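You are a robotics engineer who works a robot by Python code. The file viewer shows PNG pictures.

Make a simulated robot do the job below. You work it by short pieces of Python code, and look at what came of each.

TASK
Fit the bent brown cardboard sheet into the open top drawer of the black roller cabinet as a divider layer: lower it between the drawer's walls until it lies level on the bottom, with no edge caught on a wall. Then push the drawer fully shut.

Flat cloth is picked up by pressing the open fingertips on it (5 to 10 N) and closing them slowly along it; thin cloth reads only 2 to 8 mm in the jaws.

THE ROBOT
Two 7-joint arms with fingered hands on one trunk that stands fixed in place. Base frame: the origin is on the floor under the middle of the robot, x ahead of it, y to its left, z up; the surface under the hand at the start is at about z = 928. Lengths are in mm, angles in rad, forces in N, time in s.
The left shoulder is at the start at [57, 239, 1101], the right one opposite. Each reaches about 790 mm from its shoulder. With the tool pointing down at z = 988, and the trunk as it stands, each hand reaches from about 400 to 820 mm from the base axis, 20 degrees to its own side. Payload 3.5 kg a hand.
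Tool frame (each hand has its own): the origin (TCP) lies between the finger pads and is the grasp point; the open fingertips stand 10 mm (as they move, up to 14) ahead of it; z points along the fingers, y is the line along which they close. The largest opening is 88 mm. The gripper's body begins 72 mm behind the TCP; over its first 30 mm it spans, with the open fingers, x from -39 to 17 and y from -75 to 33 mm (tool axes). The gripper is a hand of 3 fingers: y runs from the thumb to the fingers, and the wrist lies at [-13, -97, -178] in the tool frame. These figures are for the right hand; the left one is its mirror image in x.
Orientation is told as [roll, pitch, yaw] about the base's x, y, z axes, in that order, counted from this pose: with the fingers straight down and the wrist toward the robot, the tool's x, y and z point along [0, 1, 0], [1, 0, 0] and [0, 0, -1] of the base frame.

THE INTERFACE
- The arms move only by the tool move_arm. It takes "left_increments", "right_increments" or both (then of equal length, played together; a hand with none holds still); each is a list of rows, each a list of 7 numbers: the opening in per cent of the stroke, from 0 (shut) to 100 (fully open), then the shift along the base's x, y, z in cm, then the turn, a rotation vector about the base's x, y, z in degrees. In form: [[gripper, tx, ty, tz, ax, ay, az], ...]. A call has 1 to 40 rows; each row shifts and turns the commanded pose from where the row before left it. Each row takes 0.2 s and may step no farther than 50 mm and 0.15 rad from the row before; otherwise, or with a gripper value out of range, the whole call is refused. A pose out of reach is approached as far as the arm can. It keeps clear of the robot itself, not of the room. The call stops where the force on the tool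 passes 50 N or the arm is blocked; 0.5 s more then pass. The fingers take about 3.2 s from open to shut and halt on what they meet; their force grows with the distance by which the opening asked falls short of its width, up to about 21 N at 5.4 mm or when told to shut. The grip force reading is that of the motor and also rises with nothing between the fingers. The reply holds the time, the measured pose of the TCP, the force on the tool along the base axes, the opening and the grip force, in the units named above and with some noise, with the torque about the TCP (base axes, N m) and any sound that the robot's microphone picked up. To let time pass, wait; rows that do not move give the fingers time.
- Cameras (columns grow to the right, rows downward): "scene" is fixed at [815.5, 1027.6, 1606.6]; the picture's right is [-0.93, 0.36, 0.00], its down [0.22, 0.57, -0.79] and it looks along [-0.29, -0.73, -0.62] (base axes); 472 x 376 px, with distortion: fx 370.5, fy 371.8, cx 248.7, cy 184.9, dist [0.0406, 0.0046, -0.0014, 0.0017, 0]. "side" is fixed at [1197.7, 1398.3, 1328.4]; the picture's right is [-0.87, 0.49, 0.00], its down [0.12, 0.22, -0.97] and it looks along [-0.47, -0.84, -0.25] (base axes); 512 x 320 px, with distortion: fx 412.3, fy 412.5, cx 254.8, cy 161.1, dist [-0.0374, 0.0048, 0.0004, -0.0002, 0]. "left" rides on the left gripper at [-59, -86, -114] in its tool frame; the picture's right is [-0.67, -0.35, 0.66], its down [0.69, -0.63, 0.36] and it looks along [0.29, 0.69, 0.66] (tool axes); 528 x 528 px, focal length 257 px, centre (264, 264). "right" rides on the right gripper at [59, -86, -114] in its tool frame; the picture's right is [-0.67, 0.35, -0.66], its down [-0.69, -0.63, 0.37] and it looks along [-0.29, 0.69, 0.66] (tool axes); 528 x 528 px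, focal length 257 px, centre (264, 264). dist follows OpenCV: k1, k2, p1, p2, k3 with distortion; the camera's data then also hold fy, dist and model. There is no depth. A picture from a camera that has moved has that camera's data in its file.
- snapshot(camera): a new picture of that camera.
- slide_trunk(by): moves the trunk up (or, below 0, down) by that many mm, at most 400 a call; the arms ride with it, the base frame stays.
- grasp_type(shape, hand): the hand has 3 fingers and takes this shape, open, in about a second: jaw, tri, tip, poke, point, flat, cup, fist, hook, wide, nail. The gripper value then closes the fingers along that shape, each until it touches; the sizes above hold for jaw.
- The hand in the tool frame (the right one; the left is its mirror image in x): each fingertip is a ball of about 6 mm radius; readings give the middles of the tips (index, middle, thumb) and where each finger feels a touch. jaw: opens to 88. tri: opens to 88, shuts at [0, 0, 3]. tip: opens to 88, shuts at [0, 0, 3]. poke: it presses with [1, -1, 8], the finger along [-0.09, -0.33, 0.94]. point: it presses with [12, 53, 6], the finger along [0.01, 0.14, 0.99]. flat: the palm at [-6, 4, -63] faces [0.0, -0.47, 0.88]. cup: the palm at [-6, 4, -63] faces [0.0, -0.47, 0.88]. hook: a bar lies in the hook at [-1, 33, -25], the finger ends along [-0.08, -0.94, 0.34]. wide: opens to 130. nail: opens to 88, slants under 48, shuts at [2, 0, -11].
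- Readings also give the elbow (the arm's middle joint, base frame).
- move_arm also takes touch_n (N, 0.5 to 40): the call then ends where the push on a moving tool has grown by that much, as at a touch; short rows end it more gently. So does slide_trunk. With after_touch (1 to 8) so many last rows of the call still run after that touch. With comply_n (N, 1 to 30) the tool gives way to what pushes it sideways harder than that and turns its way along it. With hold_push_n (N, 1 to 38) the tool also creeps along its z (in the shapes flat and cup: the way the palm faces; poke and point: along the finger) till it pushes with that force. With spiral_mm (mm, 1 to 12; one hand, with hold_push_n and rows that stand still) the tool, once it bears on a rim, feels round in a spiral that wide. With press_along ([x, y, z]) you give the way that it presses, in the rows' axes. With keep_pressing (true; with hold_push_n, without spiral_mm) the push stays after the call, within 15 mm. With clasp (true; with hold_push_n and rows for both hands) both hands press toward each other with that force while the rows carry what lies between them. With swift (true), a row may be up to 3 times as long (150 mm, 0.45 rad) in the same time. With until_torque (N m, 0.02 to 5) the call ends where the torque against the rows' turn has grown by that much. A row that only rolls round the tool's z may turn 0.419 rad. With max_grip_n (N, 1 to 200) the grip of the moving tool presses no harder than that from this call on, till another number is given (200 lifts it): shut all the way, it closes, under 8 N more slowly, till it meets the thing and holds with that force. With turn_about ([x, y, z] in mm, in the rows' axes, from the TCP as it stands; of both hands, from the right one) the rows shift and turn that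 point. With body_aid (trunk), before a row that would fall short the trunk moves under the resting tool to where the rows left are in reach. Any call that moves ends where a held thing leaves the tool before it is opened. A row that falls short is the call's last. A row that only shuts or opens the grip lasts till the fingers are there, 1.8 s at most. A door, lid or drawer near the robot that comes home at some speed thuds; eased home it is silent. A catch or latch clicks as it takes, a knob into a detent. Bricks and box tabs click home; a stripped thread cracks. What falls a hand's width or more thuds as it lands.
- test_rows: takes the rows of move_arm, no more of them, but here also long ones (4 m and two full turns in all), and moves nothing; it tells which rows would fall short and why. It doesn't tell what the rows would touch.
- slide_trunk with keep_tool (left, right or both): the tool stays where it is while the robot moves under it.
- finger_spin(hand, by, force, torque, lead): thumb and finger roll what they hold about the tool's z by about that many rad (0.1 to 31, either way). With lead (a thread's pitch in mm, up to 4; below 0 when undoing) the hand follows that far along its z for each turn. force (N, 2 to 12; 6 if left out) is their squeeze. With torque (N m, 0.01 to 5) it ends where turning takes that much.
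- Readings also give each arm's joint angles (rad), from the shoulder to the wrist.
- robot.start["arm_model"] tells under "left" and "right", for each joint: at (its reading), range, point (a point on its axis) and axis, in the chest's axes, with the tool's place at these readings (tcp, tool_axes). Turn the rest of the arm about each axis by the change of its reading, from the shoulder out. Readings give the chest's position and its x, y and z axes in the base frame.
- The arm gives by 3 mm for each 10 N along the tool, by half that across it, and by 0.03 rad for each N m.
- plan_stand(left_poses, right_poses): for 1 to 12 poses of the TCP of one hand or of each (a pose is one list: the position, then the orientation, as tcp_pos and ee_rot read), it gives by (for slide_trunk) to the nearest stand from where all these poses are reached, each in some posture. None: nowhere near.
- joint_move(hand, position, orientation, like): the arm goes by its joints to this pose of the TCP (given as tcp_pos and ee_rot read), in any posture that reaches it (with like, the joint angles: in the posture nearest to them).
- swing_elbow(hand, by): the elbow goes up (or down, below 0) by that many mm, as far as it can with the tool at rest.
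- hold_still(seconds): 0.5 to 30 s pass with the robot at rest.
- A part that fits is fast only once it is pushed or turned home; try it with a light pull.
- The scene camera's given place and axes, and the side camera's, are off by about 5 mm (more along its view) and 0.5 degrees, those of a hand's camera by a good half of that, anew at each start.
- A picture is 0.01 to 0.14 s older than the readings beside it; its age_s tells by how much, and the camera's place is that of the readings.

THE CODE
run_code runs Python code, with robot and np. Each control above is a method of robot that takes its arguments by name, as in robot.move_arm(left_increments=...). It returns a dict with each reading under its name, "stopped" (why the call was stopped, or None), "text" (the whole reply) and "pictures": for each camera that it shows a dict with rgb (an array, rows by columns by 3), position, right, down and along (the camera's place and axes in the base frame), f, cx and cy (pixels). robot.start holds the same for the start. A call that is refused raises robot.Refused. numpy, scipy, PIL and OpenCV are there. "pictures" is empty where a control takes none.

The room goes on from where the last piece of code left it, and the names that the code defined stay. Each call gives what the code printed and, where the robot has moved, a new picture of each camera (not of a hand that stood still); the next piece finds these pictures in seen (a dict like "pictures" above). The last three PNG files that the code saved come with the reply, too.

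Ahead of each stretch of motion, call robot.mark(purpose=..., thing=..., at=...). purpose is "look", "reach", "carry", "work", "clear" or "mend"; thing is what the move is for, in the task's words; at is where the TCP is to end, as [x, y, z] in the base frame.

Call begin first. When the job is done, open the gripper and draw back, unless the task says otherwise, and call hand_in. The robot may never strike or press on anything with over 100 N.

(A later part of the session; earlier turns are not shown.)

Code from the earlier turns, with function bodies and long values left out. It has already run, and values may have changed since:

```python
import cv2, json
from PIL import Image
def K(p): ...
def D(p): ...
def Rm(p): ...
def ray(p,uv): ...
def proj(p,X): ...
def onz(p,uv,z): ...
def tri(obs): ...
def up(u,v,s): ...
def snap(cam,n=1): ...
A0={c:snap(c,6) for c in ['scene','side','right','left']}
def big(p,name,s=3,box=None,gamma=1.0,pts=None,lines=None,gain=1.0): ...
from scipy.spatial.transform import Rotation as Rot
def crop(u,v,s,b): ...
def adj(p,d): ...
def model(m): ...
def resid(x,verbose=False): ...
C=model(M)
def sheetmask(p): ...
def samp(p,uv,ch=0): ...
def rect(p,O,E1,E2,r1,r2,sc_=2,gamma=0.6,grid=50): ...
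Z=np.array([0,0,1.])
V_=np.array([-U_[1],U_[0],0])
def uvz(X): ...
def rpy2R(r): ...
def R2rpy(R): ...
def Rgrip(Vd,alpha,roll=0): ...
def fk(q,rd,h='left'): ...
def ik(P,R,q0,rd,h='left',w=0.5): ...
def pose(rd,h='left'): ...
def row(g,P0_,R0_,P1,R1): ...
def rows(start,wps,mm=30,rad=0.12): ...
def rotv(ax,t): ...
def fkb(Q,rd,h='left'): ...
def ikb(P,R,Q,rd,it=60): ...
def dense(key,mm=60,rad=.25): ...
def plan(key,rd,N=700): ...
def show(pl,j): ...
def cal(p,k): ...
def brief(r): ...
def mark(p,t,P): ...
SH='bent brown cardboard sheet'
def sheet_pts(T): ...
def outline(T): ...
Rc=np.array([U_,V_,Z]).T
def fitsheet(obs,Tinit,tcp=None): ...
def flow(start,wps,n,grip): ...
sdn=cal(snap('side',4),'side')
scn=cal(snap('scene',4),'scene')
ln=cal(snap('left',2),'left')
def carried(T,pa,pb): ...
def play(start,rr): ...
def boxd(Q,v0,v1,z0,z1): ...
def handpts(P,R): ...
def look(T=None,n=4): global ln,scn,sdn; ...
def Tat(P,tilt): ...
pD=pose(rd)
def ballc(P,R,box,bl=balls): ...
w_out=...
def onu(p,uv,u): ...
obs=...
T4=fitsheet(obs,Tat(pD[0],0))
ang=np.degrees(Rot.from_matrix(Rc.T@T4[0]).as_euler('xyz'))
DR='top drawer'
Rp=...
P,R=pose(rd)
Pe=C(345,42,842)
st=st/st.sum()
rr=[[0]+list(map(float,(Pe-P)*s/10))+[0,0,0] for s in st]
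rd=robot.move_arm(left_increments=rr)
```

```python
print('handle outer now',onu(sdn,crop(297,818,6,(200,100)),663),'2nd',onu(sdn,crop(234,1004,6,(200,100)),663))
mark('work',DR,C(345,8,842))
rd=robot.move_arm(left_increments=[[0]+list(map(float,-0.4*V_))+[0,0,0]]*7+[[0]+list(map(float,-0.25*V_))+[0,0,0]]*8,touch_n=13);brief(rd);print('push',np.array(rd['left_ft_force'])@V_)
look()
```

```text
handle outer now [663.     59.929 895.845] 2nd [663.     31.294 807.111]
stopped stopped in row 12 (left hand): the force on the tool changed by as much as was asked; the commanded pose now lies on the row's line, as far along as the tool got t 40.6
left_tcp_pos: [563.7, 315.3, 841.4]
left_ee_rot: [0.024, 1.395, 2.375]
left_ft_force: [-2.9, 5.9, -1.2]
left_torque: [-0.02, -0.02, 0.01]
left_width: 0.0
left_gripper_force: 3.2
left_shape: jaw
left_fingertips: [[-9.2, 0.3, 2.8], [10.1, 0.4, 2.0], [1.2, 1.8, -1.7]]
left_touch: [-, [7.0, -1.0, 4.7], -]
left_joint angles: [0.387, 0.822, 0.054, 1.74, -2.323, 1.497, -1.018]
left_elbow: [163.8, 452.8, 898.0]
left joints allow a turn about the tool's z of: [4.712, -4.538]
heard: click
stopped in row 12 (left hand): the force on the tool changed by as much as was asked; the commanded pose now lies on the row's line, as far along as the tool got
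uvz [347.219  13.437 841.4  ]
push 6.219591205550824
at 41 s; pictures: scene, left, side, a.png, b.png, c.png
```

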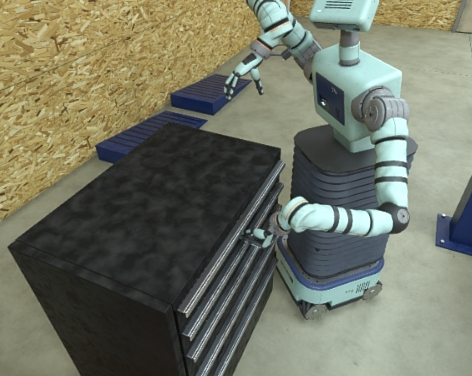

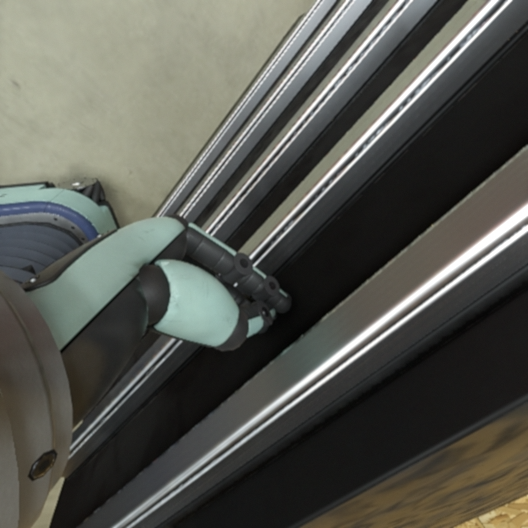

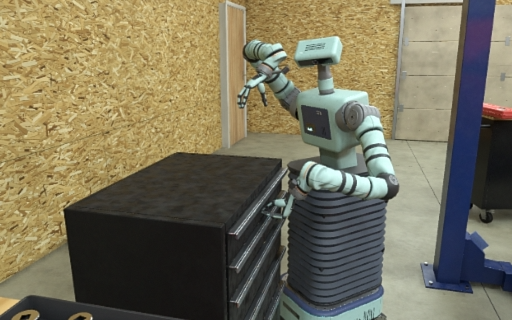

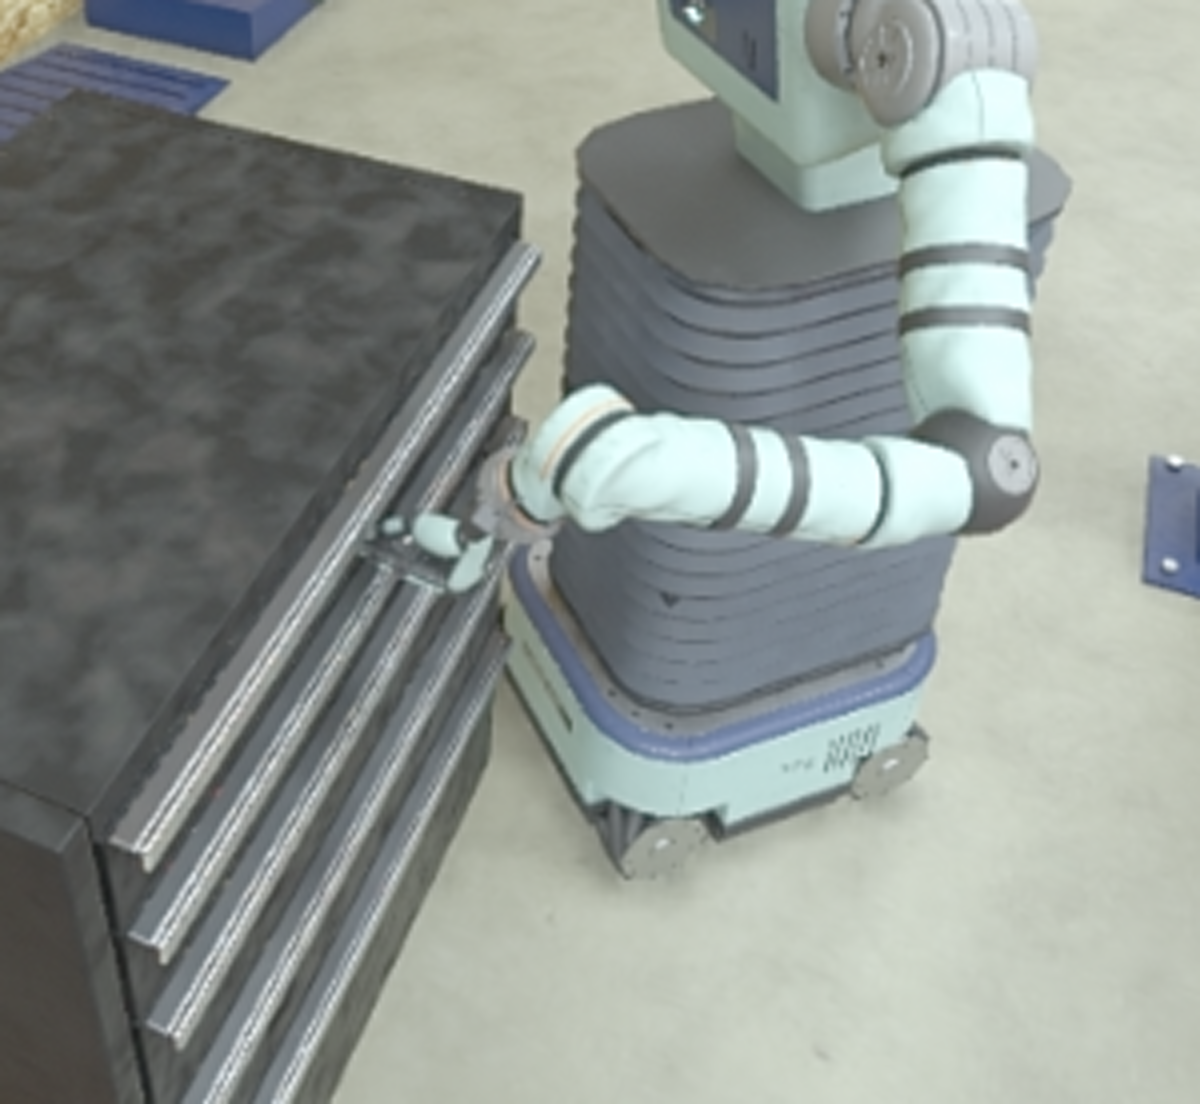

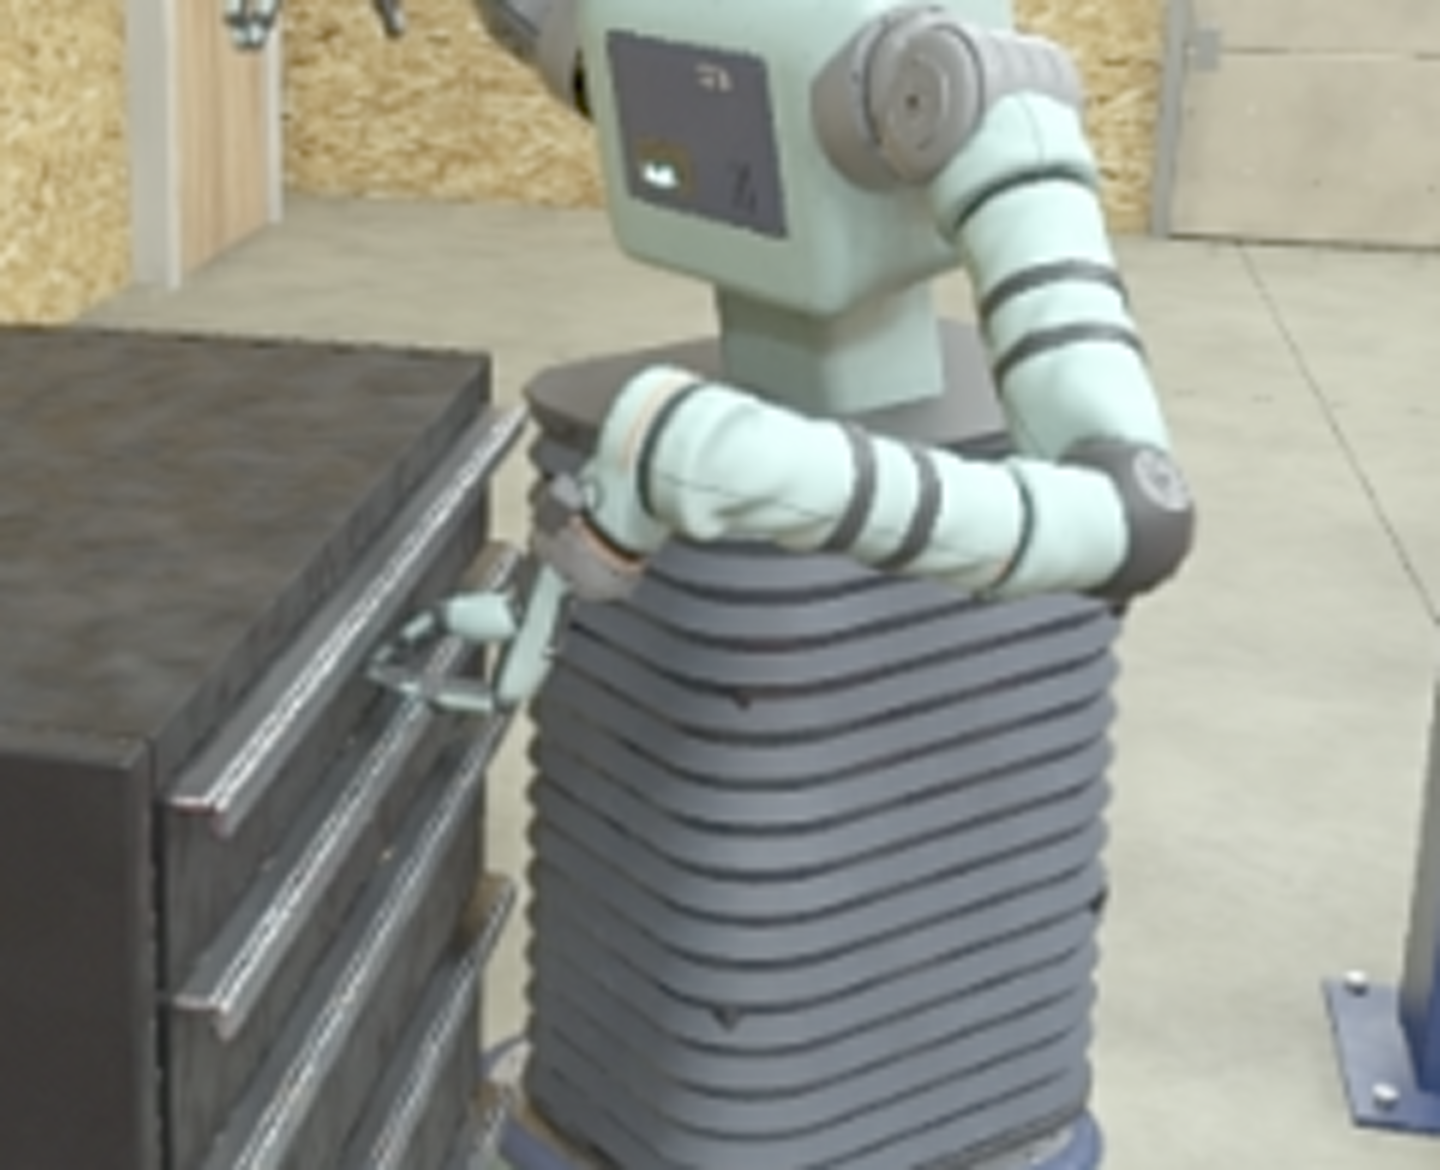

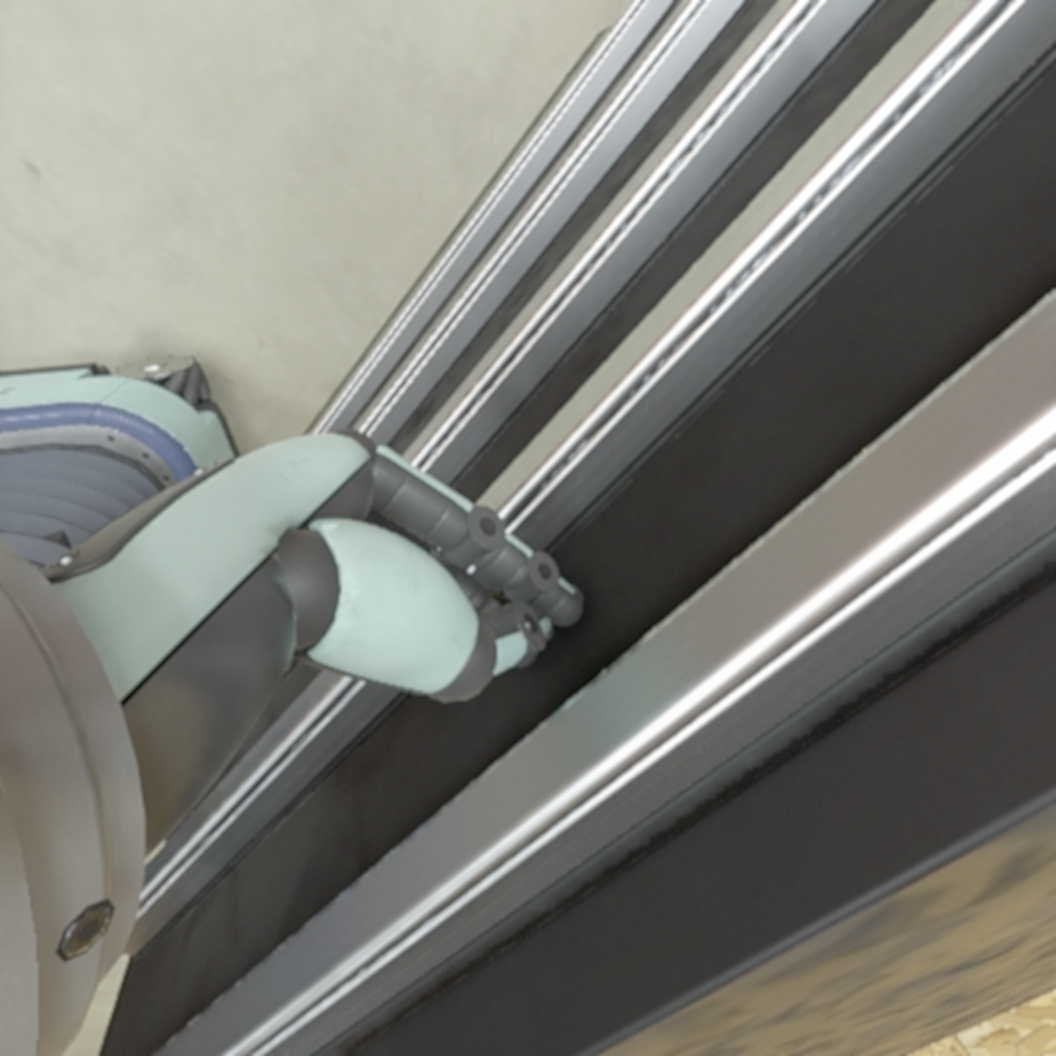

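```python
Pf=C(347,190,900)
mark('clear',DR,Pf)
rr=flow(pose(rd),[(C(347,70,842),Rp),(Pf,Rp)],14,[0]*4+[100]*10)
rr+=[[100,0,0,0,0,0,0]]
rd=robot.move_arm(left_increments=rr);brief(rd)
sdn=cal(snap('side',6),'side');scn=cal(snap('scene',6),'scene')
Image.fromarray(np.hstack([rect(p,C(663,0,0),V_,Z,(-40,70),(580,940),sc_=3,gamma=.5,grid=30) for p in [sdn,scn]])).save('a.png')
d=np.abs(scn['rgb']-A0['scene']['rgb']).mean(2);Image.fromarray(cv2.resize(np.clip(d*4,0,255).astype(np.uint8),None,fx=2,fy=2)).save('b.png')
```

```text
stopped None t 43.9
left_tcp_pos: [437.7, 438.8, 900.4]
left_ee_rot: [-0.009, 1.394, 2.342]
left_ft_force: [-0.6, 0.4, 0.1]
left_torque: [-0.02, 0.02, 0.0]
left_width: 81.4
left_gripper_force: 0.0
left_shape: jaw
left_fingertips: [[-5.0, 48.4, 2.3], [9.4, 49.9, 3.0], [-0.1, -50.0, 1.0]]
left_joint angles: [-0.101, 1.012, 0.55, 1.873, -1.99, 1.634, -1.285]
left_elbow: [42.4, 505.9, 949.3]
left joints allow a turn about the tool's z of: [1.745, -4.363]
uvz [345.696 189.862 900.4  ]
at 48 s; pictures: scene, left, side, a.png, b.png
```

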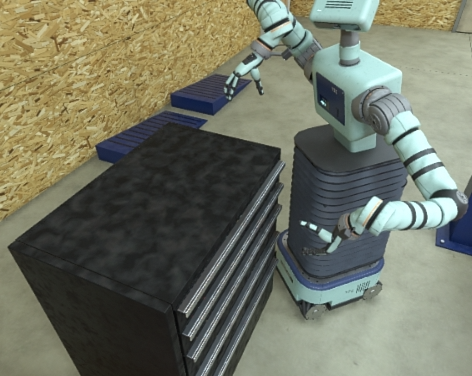

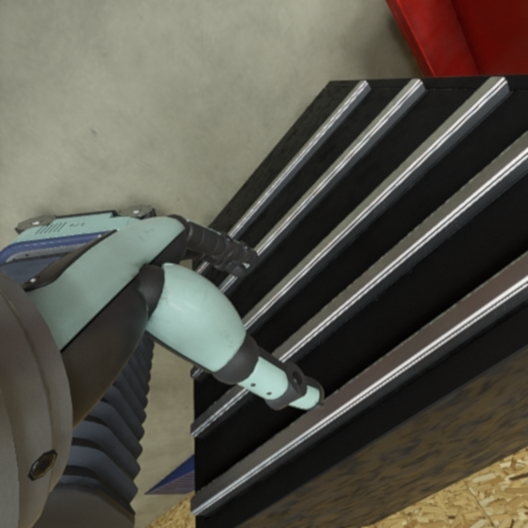

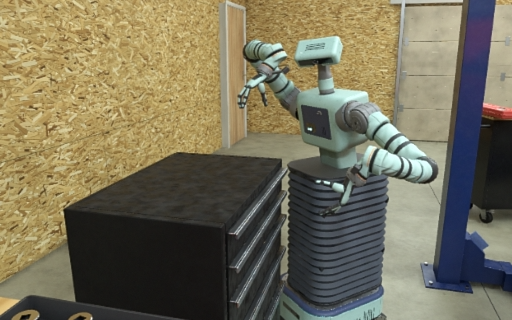

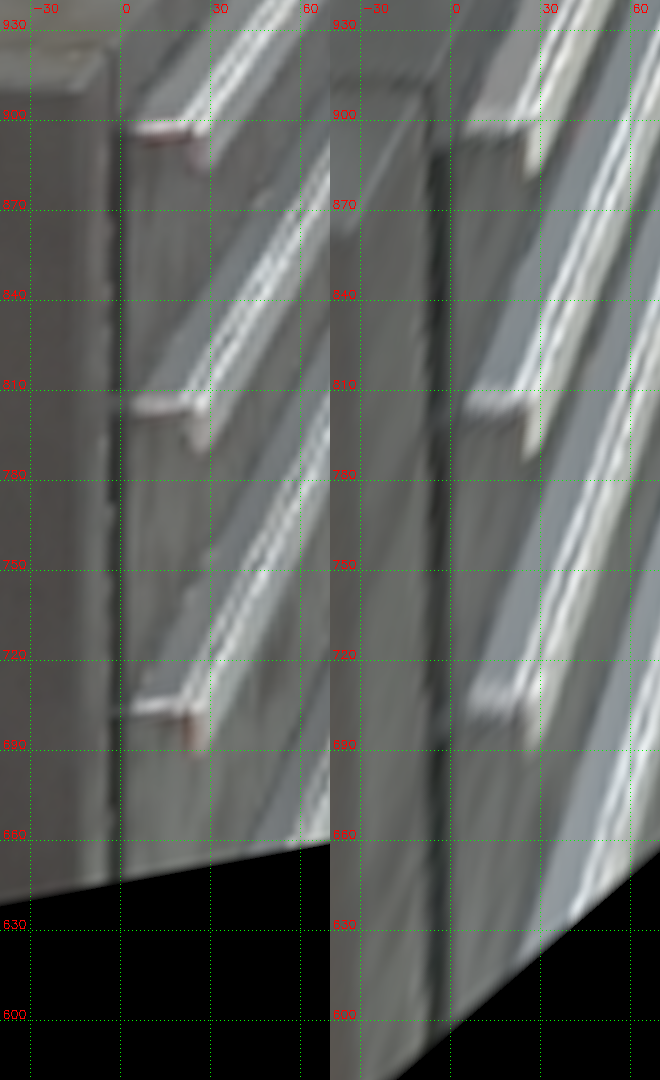

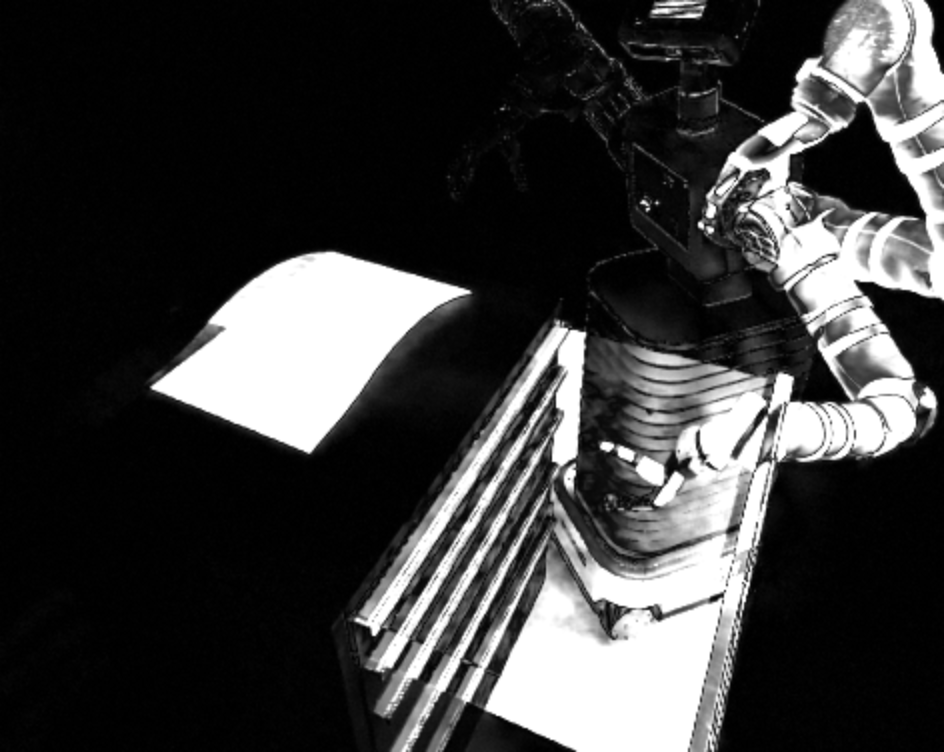

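Request:
hand_in()

```text
Handed in.
```

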